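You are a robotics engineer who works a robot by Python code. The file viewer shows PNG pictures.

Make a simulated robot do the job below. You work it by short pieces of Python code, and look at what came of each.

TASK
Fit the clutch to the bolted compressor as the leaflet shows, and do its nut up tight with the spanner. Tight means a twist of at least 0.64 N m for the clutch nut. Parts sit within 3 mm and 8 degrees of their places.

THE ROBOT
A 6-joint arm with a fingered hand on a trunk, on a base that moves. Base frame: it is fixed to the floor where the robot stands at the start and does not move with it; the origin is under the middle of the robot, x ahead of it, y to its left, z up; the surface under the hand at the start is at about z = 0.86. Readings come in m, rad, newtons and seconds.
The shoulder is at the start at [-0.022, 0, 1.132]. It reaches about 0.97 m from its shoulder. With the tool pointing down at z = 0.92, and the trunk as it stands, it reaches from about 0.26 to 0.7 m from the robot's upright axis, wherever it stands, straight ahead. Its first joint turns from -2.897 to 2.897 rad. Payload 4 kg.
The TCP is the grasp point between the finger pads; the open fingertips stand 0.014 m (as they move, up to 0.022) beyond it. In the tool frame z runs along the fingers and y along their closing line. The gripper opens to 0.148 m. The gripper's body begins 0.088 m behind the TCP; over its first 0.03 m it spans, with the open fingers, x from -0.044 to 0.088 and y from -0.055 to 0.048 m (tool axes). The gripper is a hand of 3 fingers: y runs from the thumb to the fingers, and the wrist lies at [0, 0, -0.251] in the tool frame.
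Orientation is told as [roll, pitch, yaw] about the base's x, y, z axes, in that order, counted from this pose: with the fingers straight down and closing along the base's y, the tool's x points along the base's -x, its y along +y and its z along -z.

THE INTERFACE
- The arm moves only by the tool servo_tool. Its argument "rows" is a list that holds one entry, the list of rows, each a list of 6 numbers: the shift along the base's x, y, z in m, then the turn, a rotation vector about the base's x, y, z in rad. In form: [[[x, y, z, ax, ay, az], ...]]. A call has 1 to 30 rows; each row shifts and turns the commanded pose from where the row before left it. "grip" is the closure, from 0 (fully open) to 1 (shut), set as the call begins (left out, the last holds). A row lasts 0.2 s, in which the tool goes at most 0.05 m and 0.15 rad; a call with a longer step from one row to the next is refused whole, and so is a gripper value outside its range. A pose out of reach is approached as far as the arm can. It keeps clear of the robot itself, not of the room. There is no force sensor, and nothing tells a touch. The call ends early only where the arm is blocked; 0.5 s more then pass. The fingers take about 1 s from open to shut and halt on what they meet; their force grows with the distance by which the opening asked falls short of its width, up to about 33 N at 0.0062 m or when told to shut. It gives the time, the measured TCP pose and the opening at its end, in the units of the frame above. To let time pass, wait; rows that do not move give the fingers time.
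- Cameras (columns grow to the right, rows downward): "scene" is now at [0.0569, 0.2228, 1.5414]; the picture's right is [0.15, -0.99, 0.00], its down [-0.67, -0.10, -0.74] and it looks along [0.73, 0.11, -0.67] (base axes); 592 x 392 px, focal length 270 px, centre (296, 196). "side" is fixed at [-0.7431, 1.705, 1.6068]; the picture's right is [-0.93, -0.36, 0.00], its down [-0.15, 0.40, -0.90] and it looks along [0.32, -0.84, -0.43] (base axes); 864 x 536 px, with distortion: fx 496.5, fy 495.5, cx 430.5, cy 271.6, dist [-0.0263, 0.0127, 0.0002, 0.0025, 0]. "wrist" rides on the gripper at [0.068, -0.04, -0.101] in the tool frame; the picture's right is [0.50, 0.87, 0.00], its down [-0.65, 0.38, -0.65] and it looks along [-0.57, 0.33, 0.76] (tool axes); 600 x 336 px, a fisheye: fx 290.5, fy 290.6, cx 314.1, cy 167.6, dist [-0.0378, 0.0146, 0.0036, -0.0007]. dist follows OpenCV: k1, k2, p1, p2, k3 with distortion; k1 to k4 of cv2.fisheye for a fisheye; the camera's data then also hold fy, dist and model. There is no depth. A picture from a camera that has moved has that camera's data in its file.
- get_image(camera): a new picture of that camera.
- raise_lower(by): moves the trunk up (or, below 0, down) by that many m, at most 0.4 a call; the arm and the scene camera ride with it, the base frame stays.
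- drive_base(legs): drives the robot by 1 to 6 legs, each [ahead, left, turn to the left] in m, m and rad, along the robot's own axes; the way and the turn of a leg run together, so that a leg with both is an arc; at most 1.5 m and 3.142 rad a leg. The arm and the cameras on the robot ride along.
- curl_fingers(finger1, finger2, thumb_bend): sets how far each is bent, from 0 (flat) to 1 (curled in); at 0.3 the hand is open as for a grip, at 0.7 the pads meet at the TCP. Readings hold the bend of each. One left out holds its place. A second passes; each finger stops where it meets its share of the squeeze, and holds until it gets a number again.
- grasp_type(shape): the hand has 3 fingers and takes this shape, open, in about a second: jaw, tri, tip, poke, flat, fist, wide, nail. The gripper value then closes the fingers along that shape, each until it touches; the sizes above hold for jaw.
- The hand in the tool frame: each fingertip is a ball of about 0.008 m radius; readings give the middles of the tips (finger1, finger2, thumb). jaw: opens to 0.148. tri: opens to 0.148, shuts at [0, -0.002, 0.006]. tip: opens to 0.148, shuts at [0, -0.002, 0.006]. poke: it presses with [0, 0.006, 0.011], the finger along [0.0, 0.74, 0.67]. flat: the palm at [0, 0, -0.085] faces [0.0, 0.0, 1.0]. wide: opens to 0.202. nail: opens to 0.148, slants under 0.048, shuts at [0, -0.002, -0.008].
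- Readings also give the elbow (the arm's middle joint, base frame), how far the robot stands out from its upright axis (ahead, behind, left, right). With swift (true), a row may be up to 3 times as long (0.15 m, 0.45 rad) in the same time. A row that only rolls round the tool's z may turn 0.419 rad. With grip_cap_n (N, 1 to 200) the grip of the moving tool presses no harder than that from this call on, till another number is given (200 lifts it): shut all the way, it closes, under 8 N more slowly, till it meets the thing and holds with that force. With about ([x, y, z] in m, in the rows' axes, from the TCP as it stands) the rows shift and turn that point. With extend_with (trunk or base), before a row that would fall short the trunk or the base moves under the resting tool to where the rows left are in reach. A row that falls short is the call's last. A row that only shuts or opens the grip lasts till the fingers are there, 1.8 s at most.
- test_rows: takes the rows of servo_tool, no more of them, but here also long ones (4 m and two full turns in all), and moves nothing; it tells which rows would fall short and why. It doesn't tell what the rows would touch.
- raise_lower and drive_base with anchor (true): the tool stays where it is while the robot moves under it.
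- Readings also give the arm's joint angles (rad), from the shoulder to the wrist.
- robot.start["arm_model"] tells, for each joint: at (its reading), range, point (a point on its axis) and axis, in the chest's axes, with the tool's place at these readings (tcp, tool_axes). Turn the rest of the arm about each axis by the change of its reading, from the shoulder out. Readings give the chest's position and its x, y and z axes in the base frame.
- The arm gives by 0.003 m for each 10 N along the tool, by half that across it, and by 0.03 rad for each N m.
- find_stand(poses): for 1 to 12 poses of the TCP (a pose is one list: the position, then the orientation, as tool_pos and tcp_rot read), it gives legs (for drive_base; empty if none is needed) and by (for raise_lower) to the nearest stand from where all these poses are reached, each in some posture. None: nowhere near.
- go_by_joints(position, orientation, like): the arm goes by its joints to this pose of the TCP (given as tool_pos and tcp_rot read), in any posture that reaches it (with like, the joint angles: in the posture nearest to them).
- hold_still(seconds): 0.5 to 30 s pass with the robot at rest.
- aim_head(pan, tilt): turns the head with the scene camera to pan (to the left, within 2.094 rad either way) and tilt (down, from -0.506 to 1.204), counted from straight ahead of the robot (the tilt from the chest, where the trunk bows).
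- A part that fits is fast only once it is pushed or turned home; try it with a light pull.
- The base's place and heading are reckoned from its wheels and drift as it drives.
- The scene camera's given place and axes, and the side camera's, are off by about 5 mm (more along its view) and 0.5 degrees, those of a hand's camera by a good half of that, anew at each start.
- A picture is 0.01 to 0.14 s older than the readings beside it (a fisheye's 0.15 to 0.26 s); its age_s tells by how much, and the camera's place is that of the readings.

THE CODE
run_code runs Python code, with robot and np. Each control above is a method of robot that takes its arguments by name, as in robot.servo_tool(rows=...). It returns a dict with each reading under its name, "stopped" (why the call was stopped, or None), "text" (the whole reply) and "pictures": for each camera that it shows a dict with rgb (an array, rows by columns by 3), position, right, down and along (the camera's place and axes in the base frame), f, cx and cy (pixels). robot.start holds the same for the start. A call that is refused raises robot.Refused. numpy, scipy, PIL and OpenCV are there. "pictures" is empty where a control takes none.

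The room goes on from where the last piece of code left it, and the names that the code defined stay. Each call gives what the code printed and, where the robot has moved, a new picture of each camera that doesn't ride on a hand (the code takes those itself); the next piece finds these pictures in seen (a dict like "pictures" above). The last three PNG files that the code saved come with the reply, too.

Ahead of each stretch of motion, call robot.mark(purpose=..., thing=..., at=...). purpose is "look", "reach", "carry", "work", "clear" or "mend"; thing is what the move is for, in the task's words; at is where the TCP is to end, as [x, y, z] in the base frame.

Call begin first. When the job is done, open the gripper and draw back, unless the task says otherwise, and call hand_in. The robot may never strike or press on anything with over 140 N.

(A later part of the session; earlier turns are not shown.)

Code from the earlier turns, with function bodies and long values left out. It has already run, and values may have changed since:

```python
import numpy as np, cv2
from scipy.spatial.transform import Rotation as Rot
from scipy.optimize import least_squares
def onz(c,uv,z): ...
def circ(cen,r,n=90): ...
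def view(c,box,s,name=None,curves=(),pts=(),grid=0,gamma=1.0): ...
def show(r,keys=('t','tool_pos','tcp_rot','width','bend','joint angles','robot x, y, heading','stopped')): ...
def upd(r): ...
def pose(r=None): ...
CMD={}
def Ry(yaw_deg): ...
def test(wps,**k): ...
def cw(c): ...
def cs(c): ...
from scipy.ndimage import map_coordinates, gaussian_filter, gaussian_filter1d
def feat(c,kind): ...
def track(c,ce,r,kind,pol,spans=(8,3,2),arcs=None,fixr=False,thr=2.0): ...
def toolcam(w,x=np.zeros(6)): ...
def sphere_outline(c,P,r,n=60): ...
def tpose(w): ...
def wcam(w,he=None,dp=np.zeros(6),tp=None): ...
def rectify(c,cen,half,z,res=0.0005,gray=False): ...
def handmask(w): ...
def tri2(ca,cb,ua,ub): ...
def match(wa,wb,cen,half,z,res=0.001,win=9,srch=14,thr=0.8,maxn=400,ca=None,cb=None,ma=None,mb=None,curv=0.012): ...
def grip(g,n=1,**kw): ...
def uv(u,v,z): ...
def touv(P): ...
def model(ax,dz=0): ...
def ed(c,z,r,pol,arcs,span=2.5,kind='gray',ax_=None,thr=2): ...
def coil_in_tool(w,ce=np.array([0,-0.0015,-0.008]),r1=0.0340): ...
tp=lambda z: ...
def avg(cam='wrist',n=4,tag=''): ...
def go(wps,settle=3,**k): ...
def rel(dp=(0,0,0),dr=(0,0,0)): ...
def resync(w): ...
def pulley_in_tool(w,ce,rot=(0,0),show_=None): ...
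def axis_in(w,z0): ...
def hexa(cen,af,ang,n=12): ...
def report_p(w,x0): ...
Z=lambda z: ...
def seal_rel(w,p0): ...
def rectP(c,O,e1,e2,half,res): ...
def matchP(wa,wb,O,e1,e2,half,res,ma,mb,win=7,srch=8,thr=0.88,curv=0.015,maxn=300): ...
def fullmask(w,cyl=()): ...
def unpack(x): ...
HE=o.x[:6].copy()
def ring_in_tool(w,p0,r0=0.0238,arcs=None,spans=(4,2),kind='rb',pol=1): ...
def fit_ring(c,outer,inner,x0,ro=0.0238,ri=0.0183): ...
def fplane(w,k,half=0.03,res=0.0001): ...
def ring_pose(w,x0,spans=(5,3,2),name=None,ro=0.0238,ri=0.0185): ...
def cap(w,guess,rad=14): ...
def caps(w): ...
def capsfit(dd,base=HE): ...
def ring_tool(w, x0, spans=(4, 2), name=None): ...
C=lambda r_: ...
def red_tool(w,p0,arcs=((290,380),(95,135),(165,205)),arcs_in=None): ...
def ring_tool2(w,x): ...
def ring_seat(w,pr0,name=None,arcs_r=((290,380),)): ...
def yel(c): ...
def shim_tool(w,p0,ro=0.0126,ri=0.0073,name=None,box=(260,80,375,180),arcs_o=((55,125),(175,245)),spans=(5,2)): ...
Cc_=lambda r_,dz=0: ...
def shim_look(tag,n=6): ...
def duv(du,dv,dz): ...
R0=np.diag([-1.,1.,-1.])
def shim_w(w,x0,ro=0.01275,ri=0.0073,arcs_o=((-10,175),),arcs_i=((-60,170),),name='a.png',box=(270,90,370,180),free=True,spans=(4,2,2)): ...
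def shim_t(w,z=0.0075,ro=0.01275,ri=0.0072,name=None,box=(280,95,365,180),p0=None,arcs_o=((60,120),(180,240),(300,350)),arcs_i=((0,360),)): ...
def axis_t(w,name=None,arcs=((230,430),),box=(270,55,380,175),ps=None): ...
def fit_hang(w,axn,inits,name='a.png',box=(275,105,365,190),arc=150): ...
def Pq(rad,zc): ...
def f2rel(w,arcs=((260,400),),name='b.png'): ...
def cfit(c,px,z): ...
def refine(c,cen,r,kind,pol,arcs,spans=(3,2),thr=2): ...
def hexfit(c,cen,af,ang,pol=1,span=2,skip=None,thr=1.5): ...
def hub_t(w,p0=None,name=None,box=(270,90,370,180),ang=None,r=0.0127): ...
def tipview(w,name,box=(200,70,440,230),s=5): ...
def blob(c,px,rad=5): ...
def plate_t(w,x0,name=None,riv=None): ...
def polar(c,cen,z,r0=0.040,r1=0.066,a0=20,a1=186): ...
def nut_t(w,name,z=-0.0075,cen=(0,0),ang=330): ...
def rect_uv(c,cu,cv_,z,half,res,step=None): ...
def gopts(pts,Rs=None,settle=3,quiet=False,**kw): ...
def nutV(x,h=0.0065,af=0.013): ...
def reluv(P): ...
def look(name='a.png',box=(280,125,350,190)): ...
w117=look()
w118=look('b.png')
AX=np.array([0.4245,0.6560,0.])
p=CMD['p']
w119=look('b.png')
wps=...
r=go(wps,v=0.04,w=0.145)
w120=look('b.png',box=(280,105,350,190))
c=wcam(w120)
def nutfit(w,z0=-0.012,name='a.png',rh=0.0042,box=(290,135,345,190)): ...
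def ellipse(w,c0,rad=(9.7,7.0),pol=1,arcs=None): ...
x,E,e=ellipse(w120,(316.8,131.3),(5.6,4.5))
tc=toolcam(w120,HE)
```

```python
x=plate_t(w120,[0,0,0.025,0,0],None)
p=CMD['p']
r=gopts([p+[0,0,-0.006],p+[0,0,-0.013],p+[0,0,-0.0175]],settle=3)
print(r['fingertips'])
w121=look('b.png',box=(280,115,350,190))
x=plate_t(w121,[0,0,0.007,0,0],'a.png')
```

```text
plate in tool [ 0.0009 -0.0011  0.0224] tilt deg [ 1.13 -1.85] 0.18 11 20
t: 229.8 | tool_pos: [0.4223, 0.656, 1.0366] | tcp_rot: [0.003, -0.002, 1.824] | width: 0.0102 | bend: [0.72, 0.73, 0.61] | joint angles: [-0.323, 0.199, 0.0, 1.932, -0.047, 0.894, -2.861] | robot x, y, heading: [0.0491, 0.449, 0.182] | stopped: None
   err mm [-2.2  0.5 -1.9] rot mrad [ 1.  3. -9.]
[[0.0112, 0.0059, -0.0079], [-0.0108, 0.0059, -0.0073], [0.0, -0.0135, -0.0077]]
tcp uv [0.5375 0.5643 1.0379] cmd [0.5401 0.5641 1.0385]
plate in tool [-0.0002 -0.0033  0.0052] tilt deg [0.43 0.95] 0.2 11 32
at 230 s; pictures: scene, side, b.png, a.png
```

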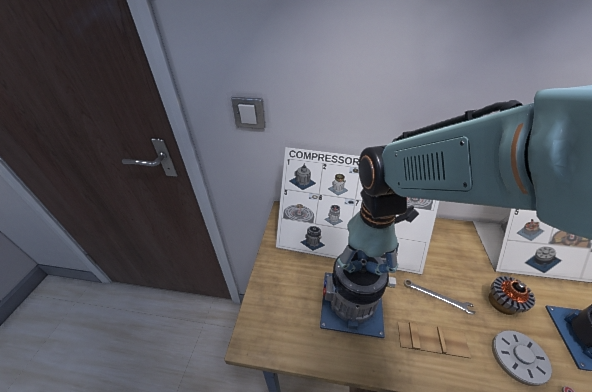

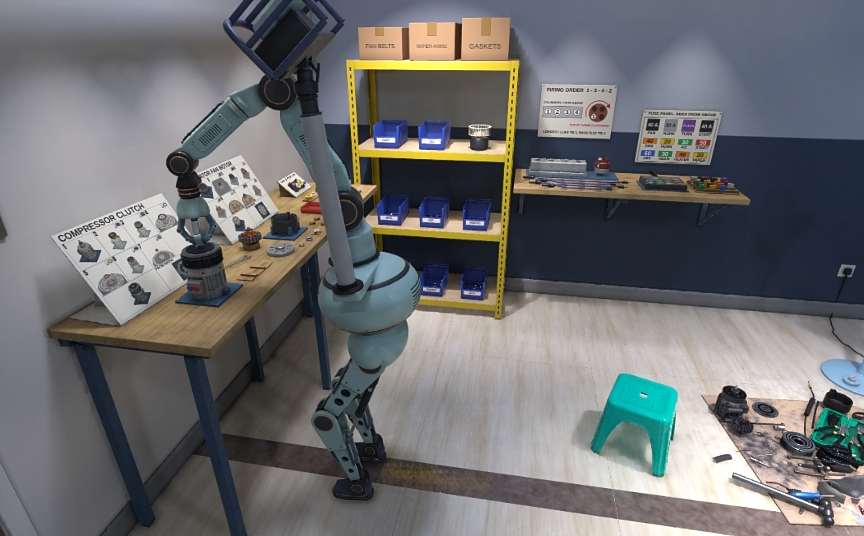

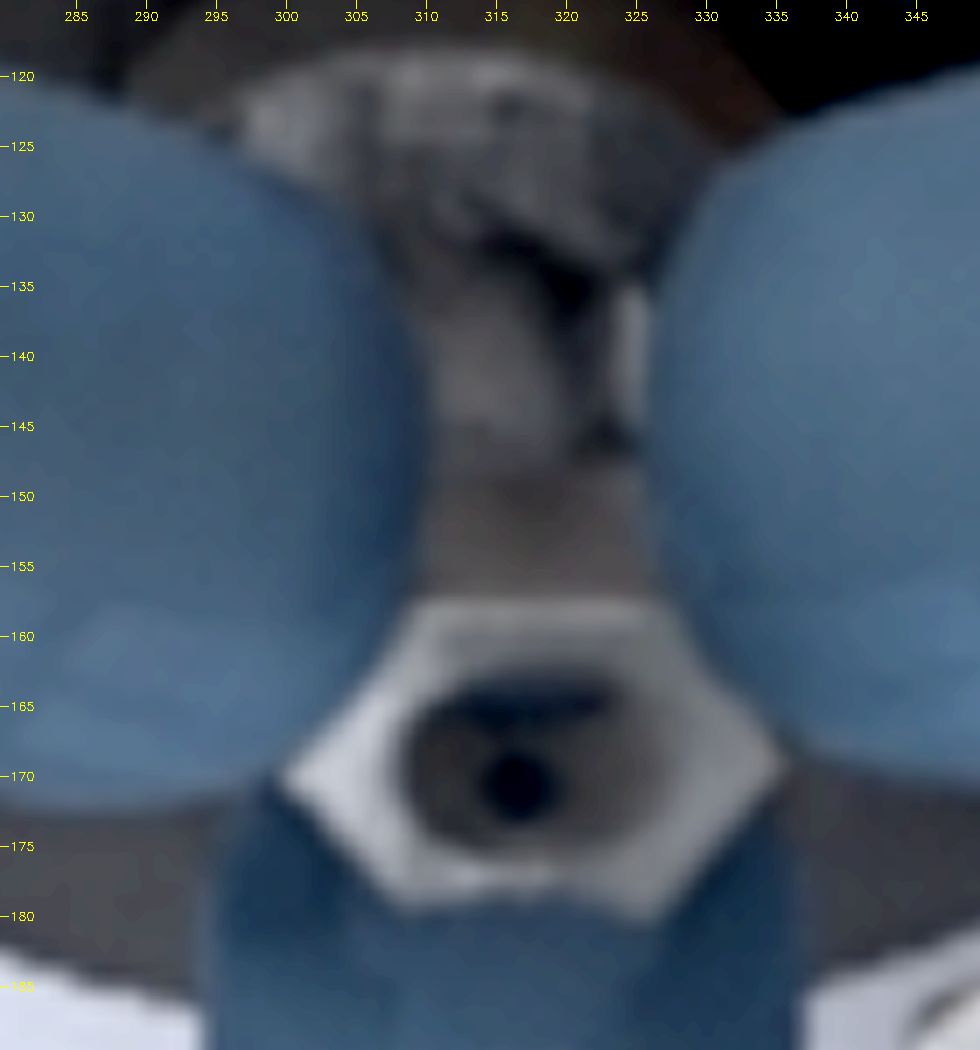

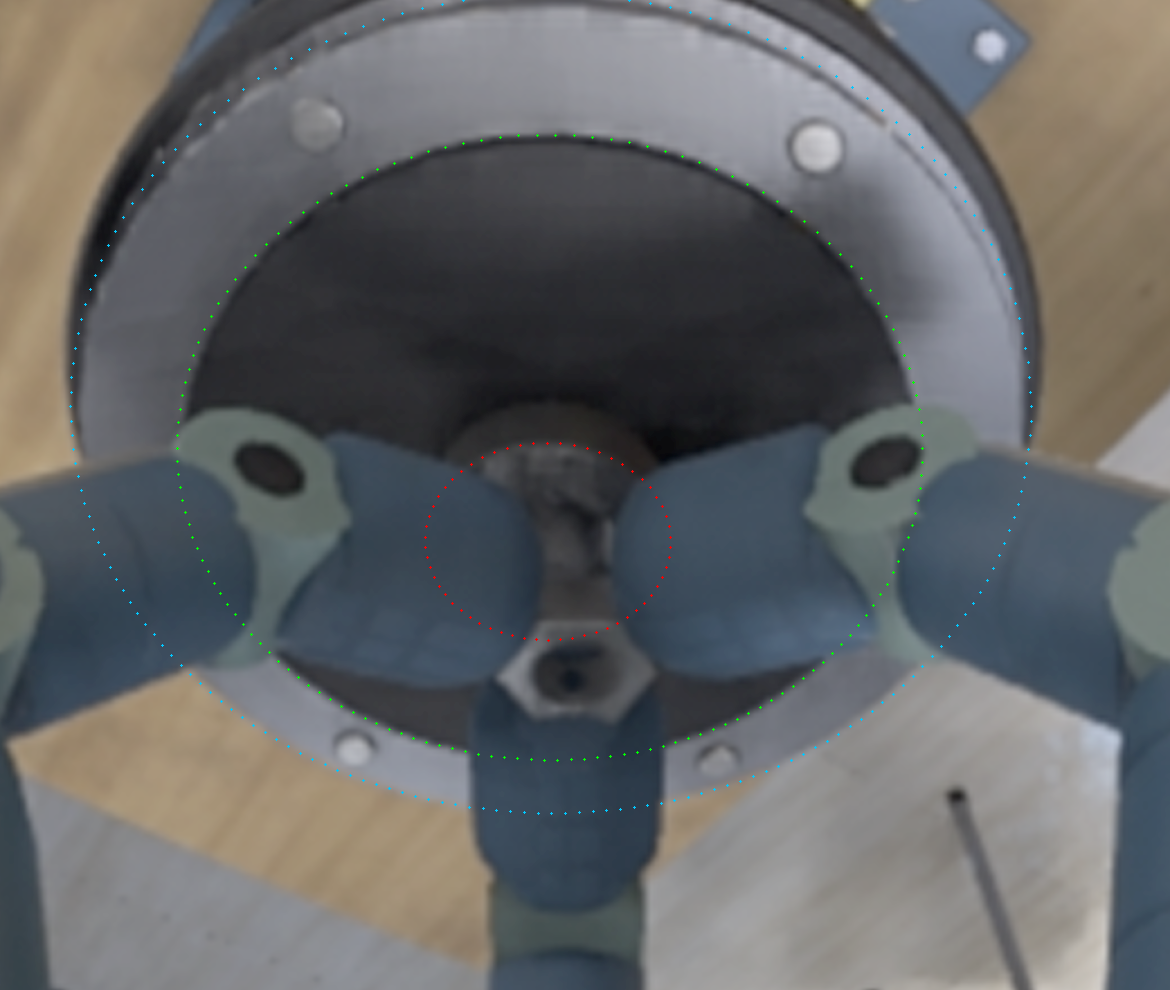

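```python
pt,Rt=w121['tpm']; d=Rt@np.array([-0.0003,-0.0027,0]); print(d)
p=CMD['p']
r=gopts([p+d*0.6+[0,0,0.0005],p+d],settle=3)
print(r['fingertips'])
w122=look('b.png',box=(280,115,350,190))
x=plate_t(w122,[0,0,0.006,0,0],None)
```

```text
[ 0.0025  0.001  -0.    ]
t: 231.1 | tool_pos: [0.4245, 0.6569, 1.0388] | tcp_rot: [0.003, -0.002, 1.824] | width: 0.0103 | bend: [0.72, 0.73, 0.61] | joint angles: [-0.321, 0.206, 0.0, 1.918, -0.047, 0.899, -2.862] | robot x, y, heading: [0.0491, 0.449, 0.182] | stopped: None
   err mm [-2.5  0.4  0.3] rot mrad [ 1.  3. -9.]
[[0.0112, 0.0059, -0.0079], [-0.0108, 0.0059, -0.0073], [0.0, -0.0135, -0.0077]]
tcp uv [0.5403 0.565  1.0383] cmd [0.5428 0.5645 1.0385]
plate in tool [0.0001 0.0004 0.0056] tilt deg [0.15 0.8 ] 0.28 11 34
at 231 s; pictures: scene, side, b.png
```

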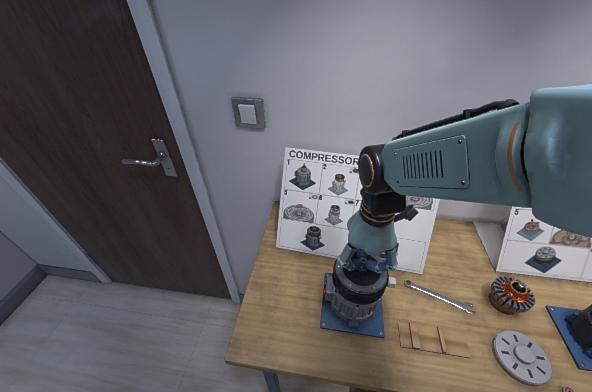

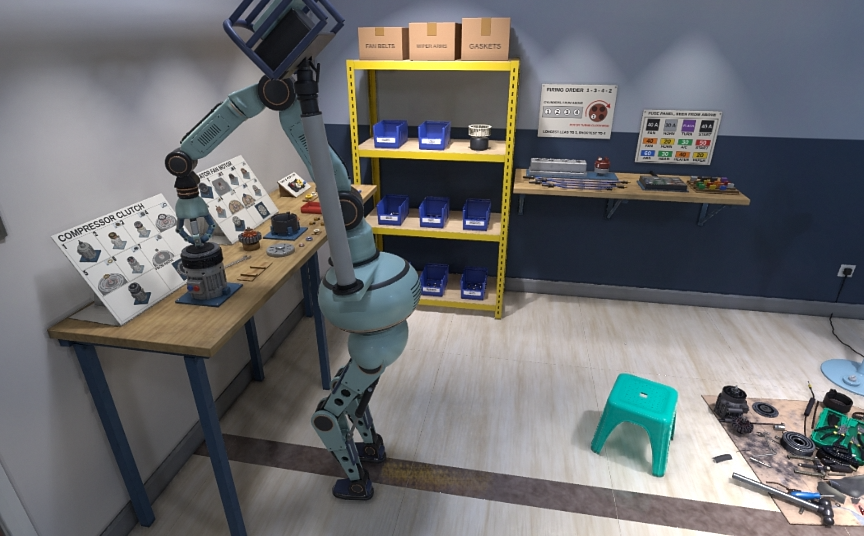

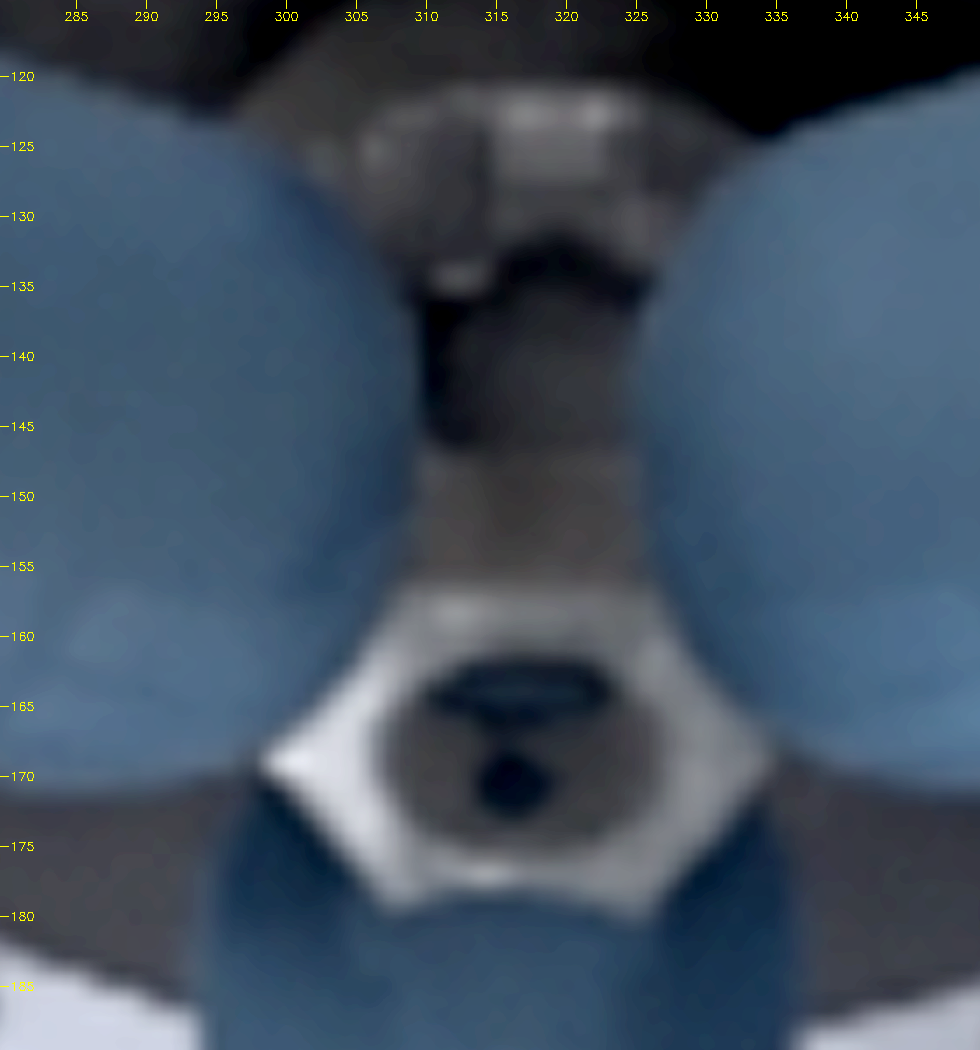

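```python
p=CMD['p']
r=gopts([p+[-0.0003,-0.0001,-0.0022],p+[-0.0003,-0.0001,-0.0045]],settle=3)
print(r['fingertips'])
w123=look('b.png',box=(280,115,350,190))
x=plate_t(w123,[0,0,0.003,0,0],None)
```

```text
t: 232.2 | tool_pos: [0.4257, 0.6561, 1.0352] | tcp_rot: [0.003, -0.002, 1.824] | width: 0.0106 | bend: [0.73, 0.73, 0.61] | joint angles: [-0.321, 0.209, 0.0, 1.927, -0.047, 0.888, -2.862] | robot x, y, heading: [0.0491, 0.449, 0.182] | stopped: None
   err mm [-1.  -0.3  1.2] rot mrad [ 1.  3. -9.]
[[0.0105, 0.0061, -0.0084], [-0.0108, 0.0059, -0.0073], [0.0, -0.0135, -0.0077]]
tcp uv [0.5408 0.5646 1.0349] cmd [0.5425 0.5645 1.034 ]
plate in tool [-0.0001 -0.0007  0.0022] tilt deg [0.05 0.58] 0.18 11 33
at 232 s; pictures: scene, side, b.png
```

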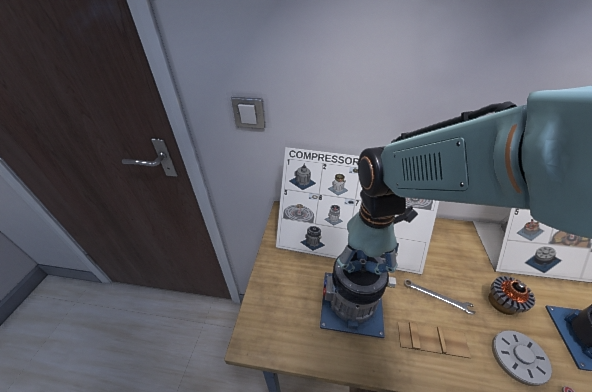

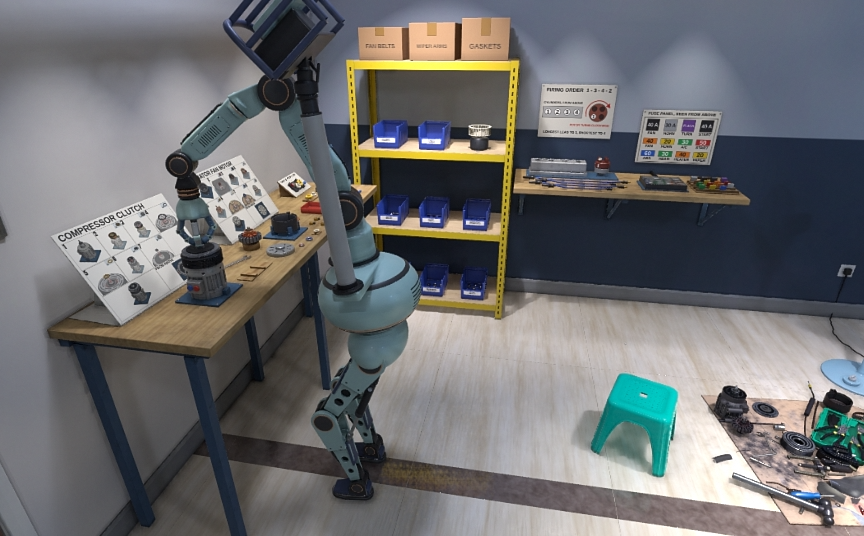

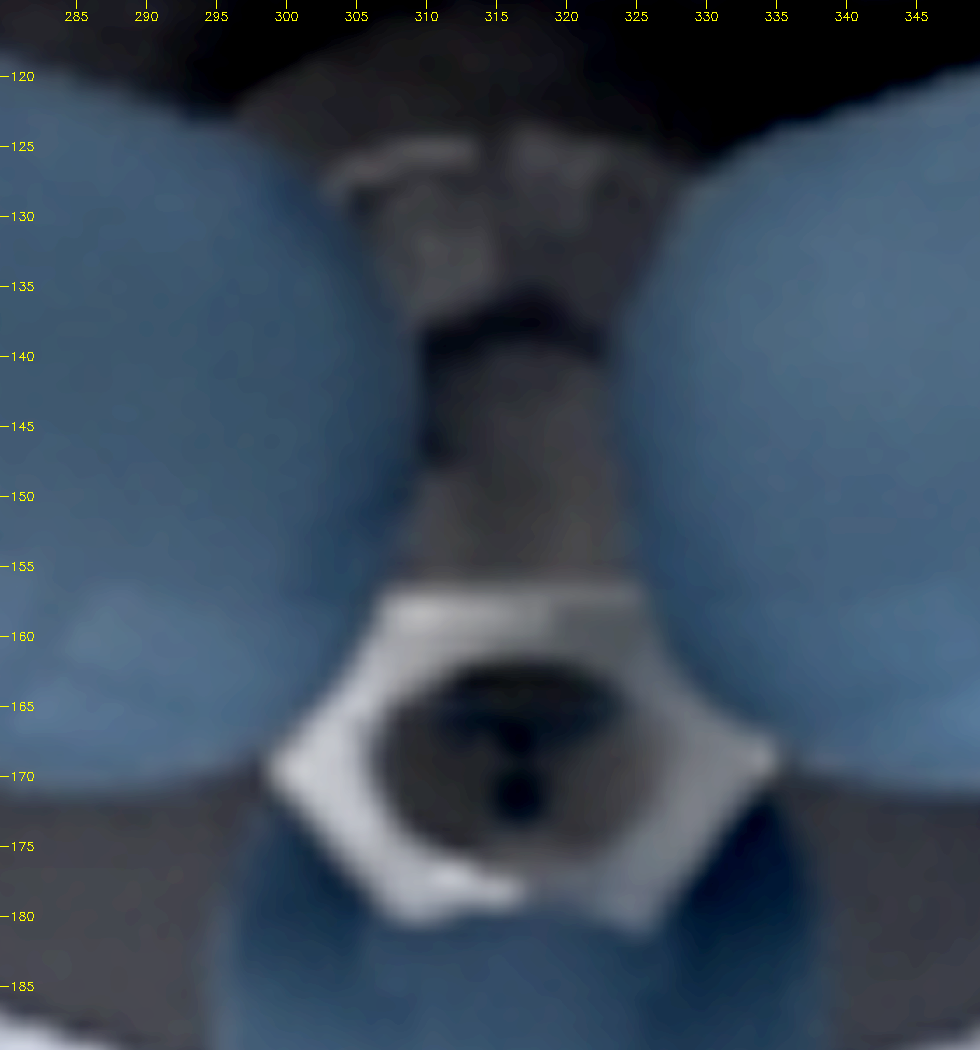

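```python
robot.mark(purpose='work',thing='clutch nut',at=[0.4255,0.6562,1.033])
def yaw_now():
    Rm=CMD['R']@R0.T; return np.degrees(np.arctan2(Rm[1,0],Rm[0,0]))
YAW=105.
def roll(to,step=0.38,settle=3,pre=None,quiet=False,**kw):
    global YAW
    d=np.radians(to-YAW); n=int(np.ceil(abs(d)/step+0.8)); wt=np.ones(n)
    if n>2: wt[0]=0.6; wt[-1]=0.6
    wt=wt/wt.sum()*d
    rows=(pre or [])+[[0.,0.,0.,0.,0.,float(a)] for a in wt]+[[0.]*6]*settle
    r=upd(robot.servo_tool(rows=[rows],**kw))
    for q in (pre or []): CMD['p']=CMD['p']+np.array(q[:3])
    YAW=to; CMD['R']=Ry(to); pm,Rm=pose()
    if not quiet: show(r); print('   err mm',((pm-CMD['p'])*1000).round(1),'rot mrad',(Rot.from_matrix(Rm@CMD['R'].T).as_rotvec()*1000).round(0),r['fingertips'])
    if r['stopped']: print(r['text'])
    return r
r=roll(-15,step=0.25,pre=[[0,0,-0.001,0,0,0]])
w124=look('b.png',box=(280,115,350,190))
x=plate_t(w124,[0,0,0.002,0,0],'a.png')
```

```text
t: 235.1 | tool_pos: [0.426, 0.6558, 1.0327] | tcp_rot: [-0.003, 0.0, -0.265] | width: 0.0099 | bend: [0.73, 0.72, 0.6] | joint angles: [-0.323, 0.213, 0.0, 1.927, -0.054, 0.883, -0.764] | robot x, y, heading: [0.0491, 0.449, 0.182] | stopped: None
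   err mm [-0.7 -0.6 -0.3] rot mrad [-3.  1. -3.] [[0.0105, 0.0061, -0.0084], [-0.0115, 0.0046, -0.0084], [0.0, -0.0135, -0.0077]]
tcp uv [0.5413 0.5639 1.0329] cmd [0.5425 0.5645 1.033 ]
plate in tool [ 0.0002 -0.0007  0.    ] tilt deg [0.22 0.72] 0.19 12 34
at 235 s; pictures: scene, side, b.png, a.png
```

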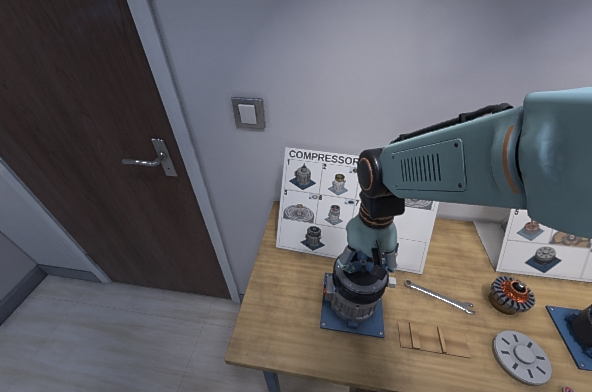

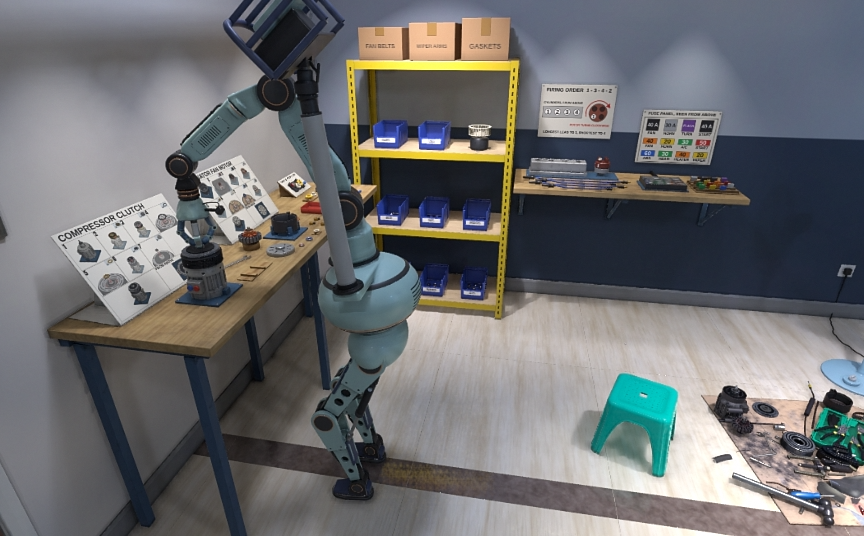

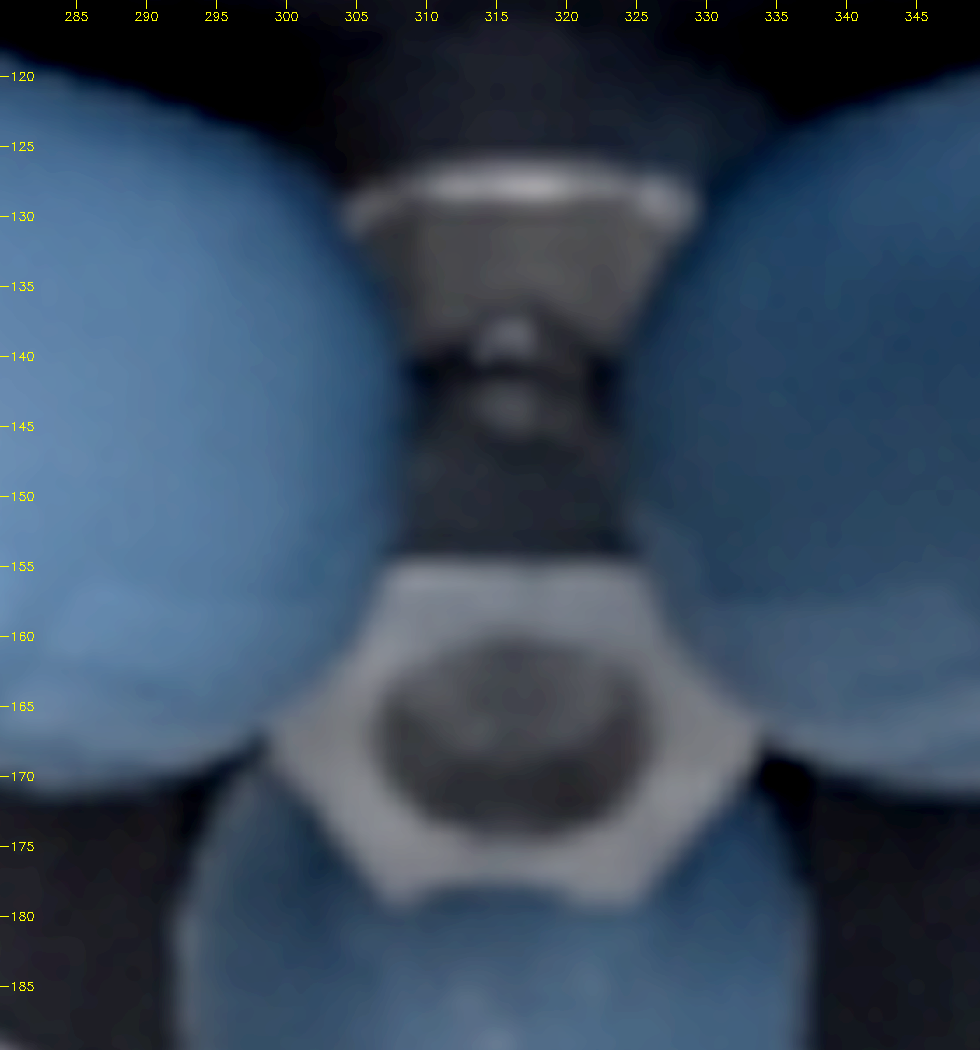

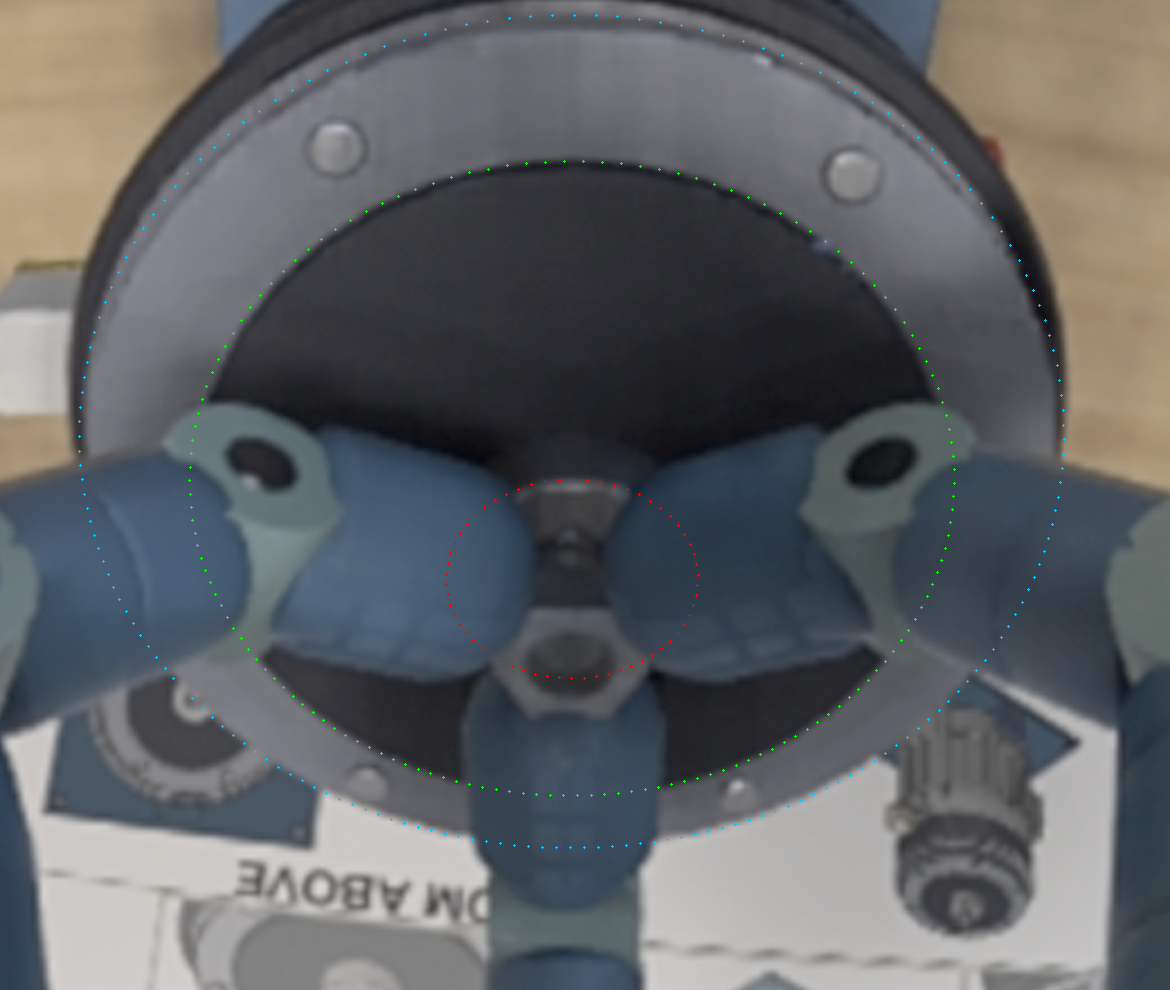

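```python
r=roll(-135,step=0.33)
w125=look('b.png',box=(280,115,350,190))
x=plate_t(w125,[0,0,0.001,0,0],'a.png')
print(ellipse(w124,(316.3,167.3))[0].round(2),ellipse(w125,(316.3,166))[0].round(2))
```

```text
t: 237.5 | tool_pos: [0.4261, 0.6567, 1.0327] | tcp_rot: [0.0, -0.003, -2.36] | width: 0.0105 | bend: [0.73, 0.72, 0.6] | joint angles: [-0.321, 0.215, 0.0, 1.925, -0.051, 0.885, 1.325] | robot x, y, heading: [0.0491, 0.449, 0.182] | stopped: None
   err mm [-0.6  0.3 -0.3] rot mrad [-2.  2. -4.] [[0.0113, 0.006, -0.0073], [-0.0117, 0.0062, -0.0083], [0.0, -0.0135, -0.0077]]
tcp uv [0.5414 0.5639 1.0326] cmd [0.5425 0.5645 1.033 ]
plate in tool [-0.0006 -0.0012  0.    ] tilt deg [0.07 0.24] 0.11 10 35
[316.33 167.31  10.25   7.33   0.  ] [315.12 166.58  10.86   8.99  -0.08]
at 238 s; pictures: scene, side, b.png, a.png
```

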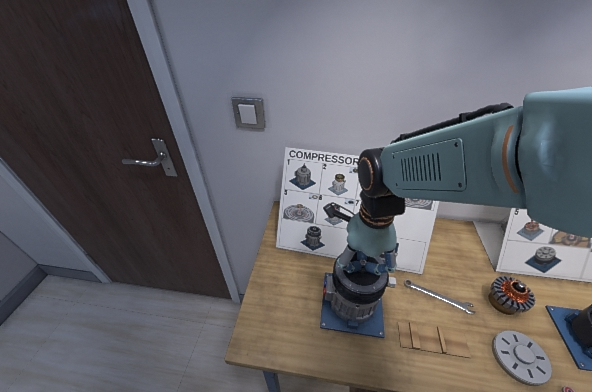

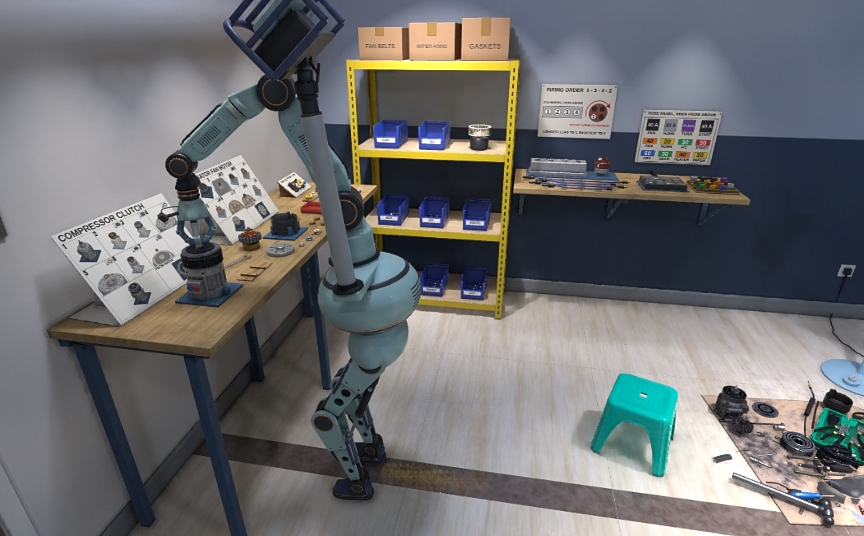

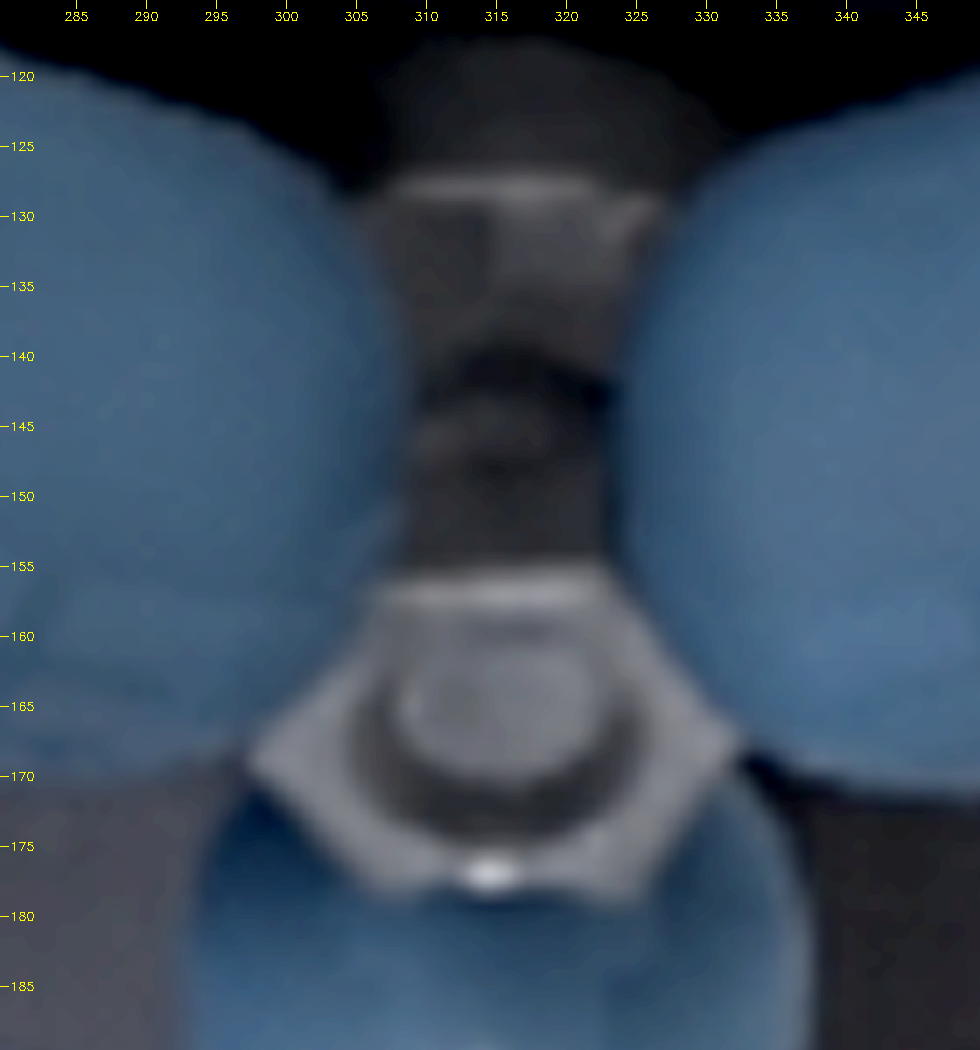

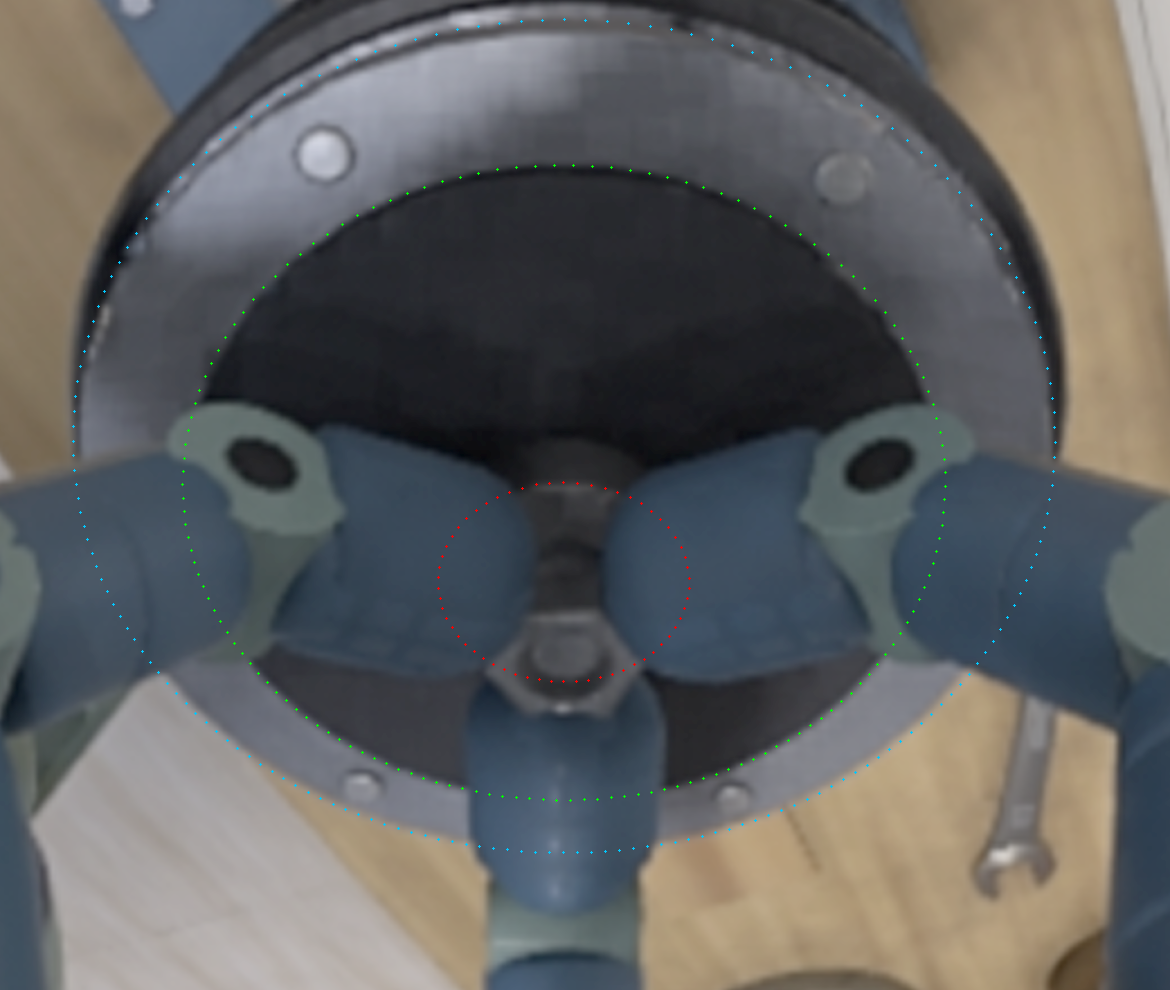

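```python
r=roll(-222,step=0.36,settle=1)
r=roll(78,step=0.41,pre=[[0.]*6],grip=0.85)
w126=look('b.png',box=(280,115,350,190))
x=plate_t(w126,[0,0,0.001,0,0],'a.png')
```

```text
t: 239.4 | tool_pos: [0.4262, 0.6568, 1.0327] | tcp_rot: [-0.001, 0.0, 2.408] | width: 0.0098 | bend: [0.72, 0.72, 0.61] | joint angles: [-0.319, 0.213, 0.0, 1.927, -0.047, 0.881, 2.838] | robot x, y, heading: [0.0491, 0.4489, 0.182] | stopped: None
   err mm [-0.5  0.4 -0.3] rot mrad [ 1. -1. -1.] [[0.0113, 0.006, -0.0073], [-0.0117, 0.0062, -0.0083], [0.0, -0.0131, -0.0093]]
t: 243.7 | tool_pos: [0.4257, 0.6565, 1.0328] | tcp_rot: [-0.002, -0.006, 1.361] | width: 0.0217 | bend: [0.69, 0.69, 0.57] | joint angles: [-0.321, 0.209, 0.0, 1.932, -0.047, 0.876, -2.398] | robot x, y, heading: [0.0491, 0.4489, 0.182] | stopped: None
   err mm [-1.   0.1 -0.2] rot mrad [ 5. -3. -0.] [[0.0174, 0.0093, -0.0085], [-0.0166, 0.0095, -0.0078], [0.0004, -0.0193, -0.0082]]
tcp uv [0.5409 0.5649 1.0327] cmd [0.5425 0.5645 1.033 ]
plate in tool [ 0.0008 -0.0002  0.0004] tilt deg [-0.03  1.16] 0.22 24 39
at 244 s; pictures: scene, side, b.png, a.png
```

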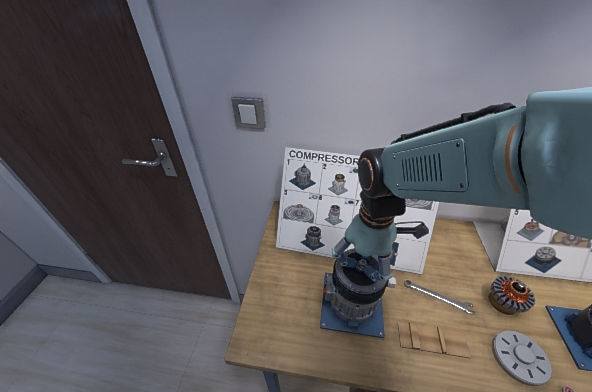

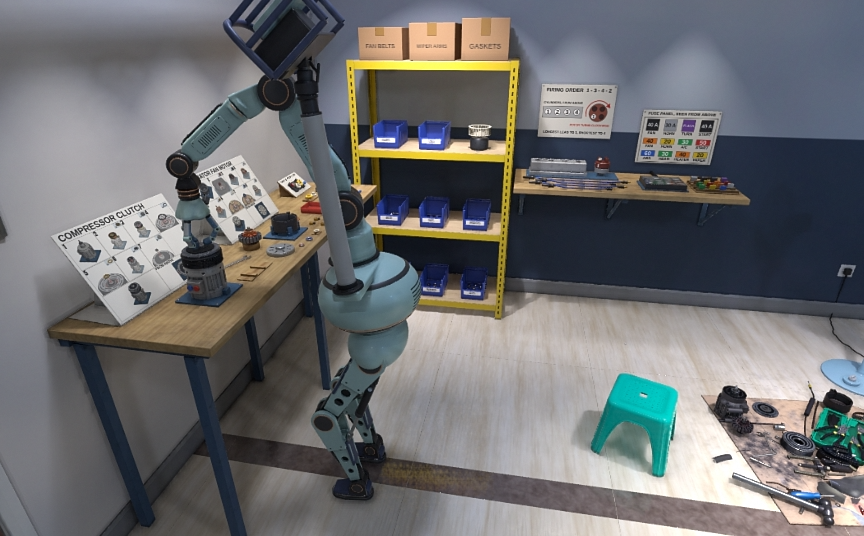

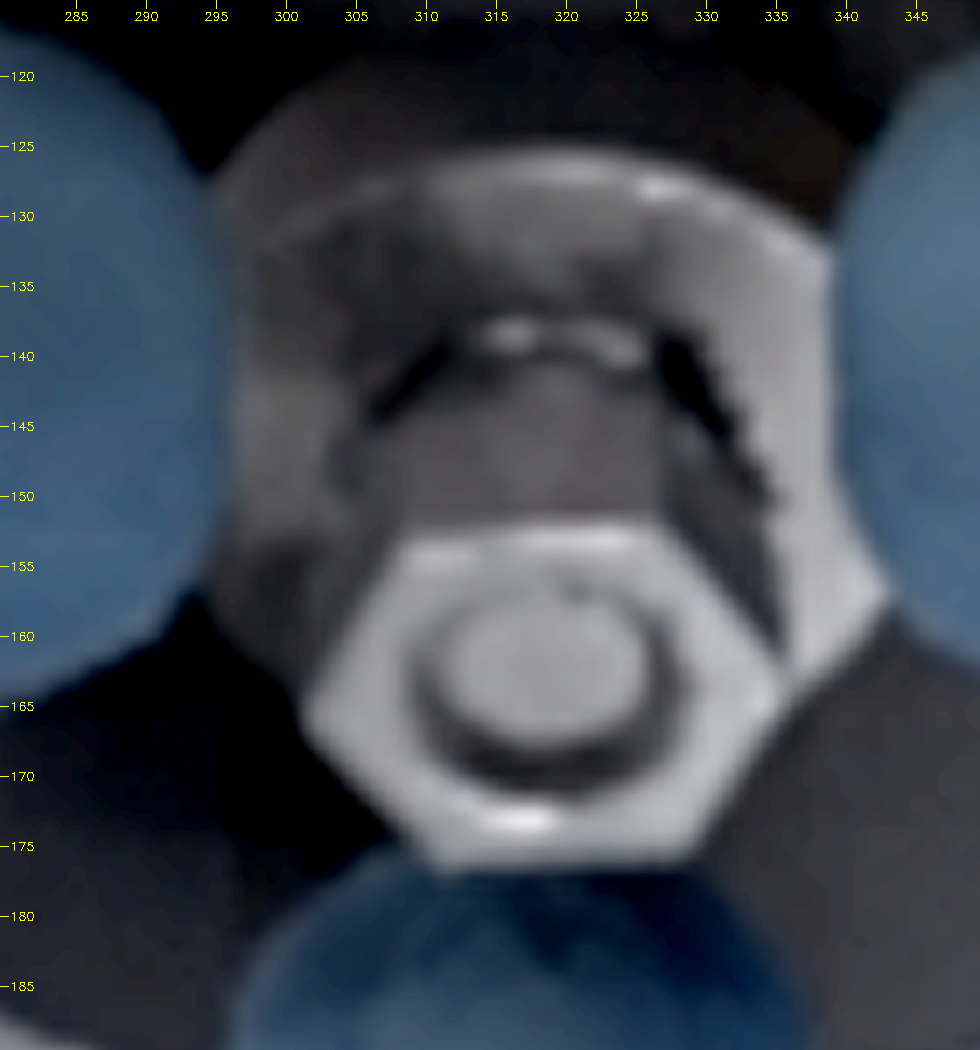

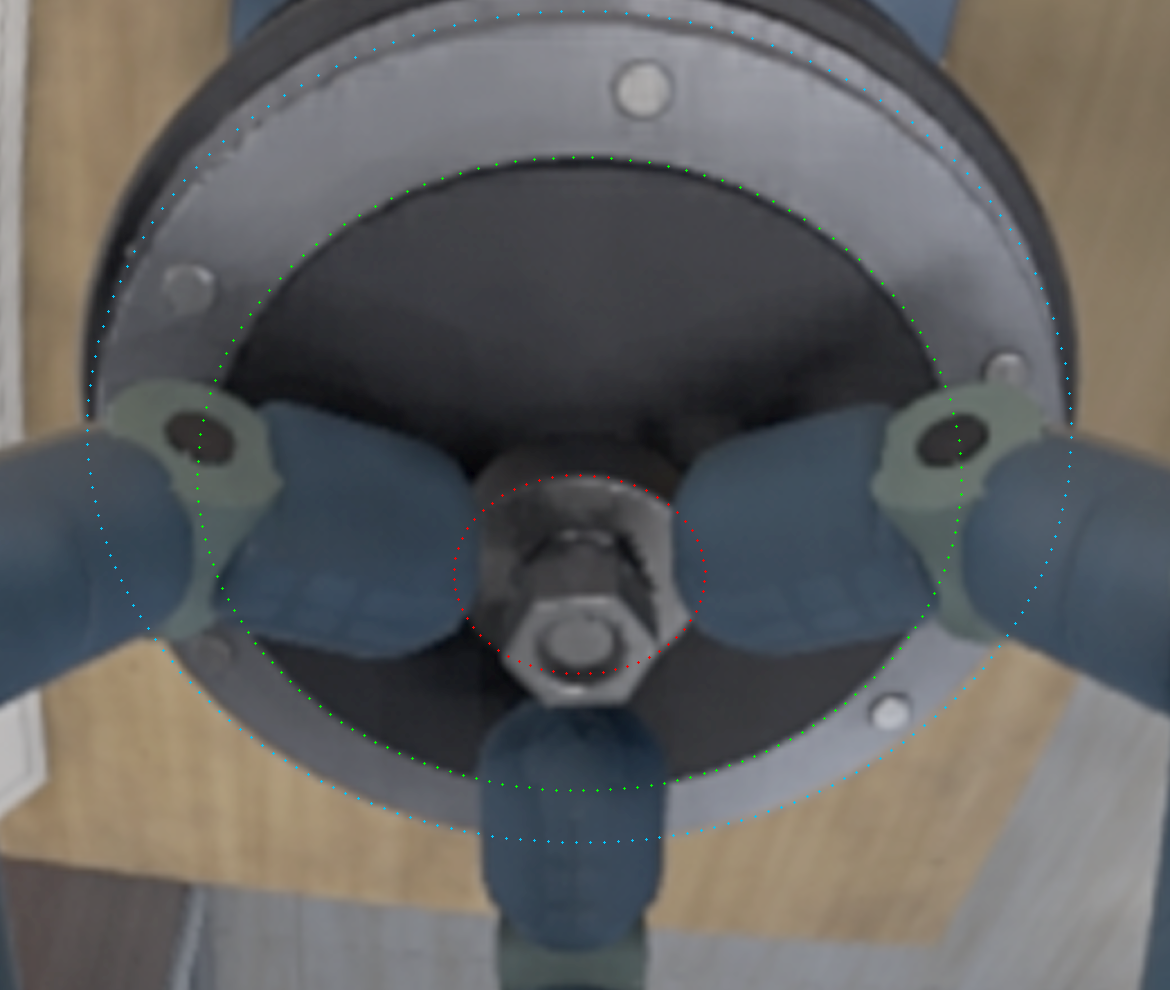

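```python
r=roll(-222,step=0.41,settle=1,pre=[[0.]*6],grip=1.0,grip_cap_n=4)
w127=look('a.png',box=(280,115,350,190))
r=roll(78,step=0.41,pre=[[0.]*6],grip=0.85)
w128=look('b.png',box=(280,115,350,190))
```

```text
t: 248.0 | tool_pos: [0.425, 0.6572, 1.0328] | tcp_rot: [-0.005, -0.005, 2.404] | width: 0.0114 | bend: [0.72, 0.72, 0.6] | joint angles: [-0.318, 0.211, 0.0, 1.93, -0.042, 0.881, 2.836] | robot x, y, heading: [0.0491, 0.449, 0.182] | stopped: None
   err mm [-1.7  0.8 -0.2] rot mrad [ 7.  0. -5.] [[0.0112, 0.0055, -0.0075], [-0.0109, 0.0071, -0.0085], [0.0002, -0.0126, -0.0088]]
tcp uv [0.5403 0.5644 1.0322] cmd [0.5425 0.5645 1.033 ]
t: 252.4 | tool_pos: [0.4258, 0.6571, 1.033] | tcp_rot: [0.001, -0.005, 1.356] | width: 0.0213 | bend: [0.69, 0.7, 0.57] | joint angles: [-0.318, 0.211, 0.0, 1.929, -0.044, 0.881, -2.4] | robot x, y, heading: [0.0491, 0.449, 0.182] | stopped: None
   err mm [-0.9  0.7  0. ] rot mrad [ 5. -0. -5.] [[0.017, 0.0087, -0.0085], [-0.0166, 0.0088, -0.0074], [0.0004, -0.0191, -0.0093]]
tcp uv [0.5411 0.565  1.0323] cmd [0.5425 0.5645 1.033 ]
at 252 s; pictures: scene, side, a.png, b.png
```

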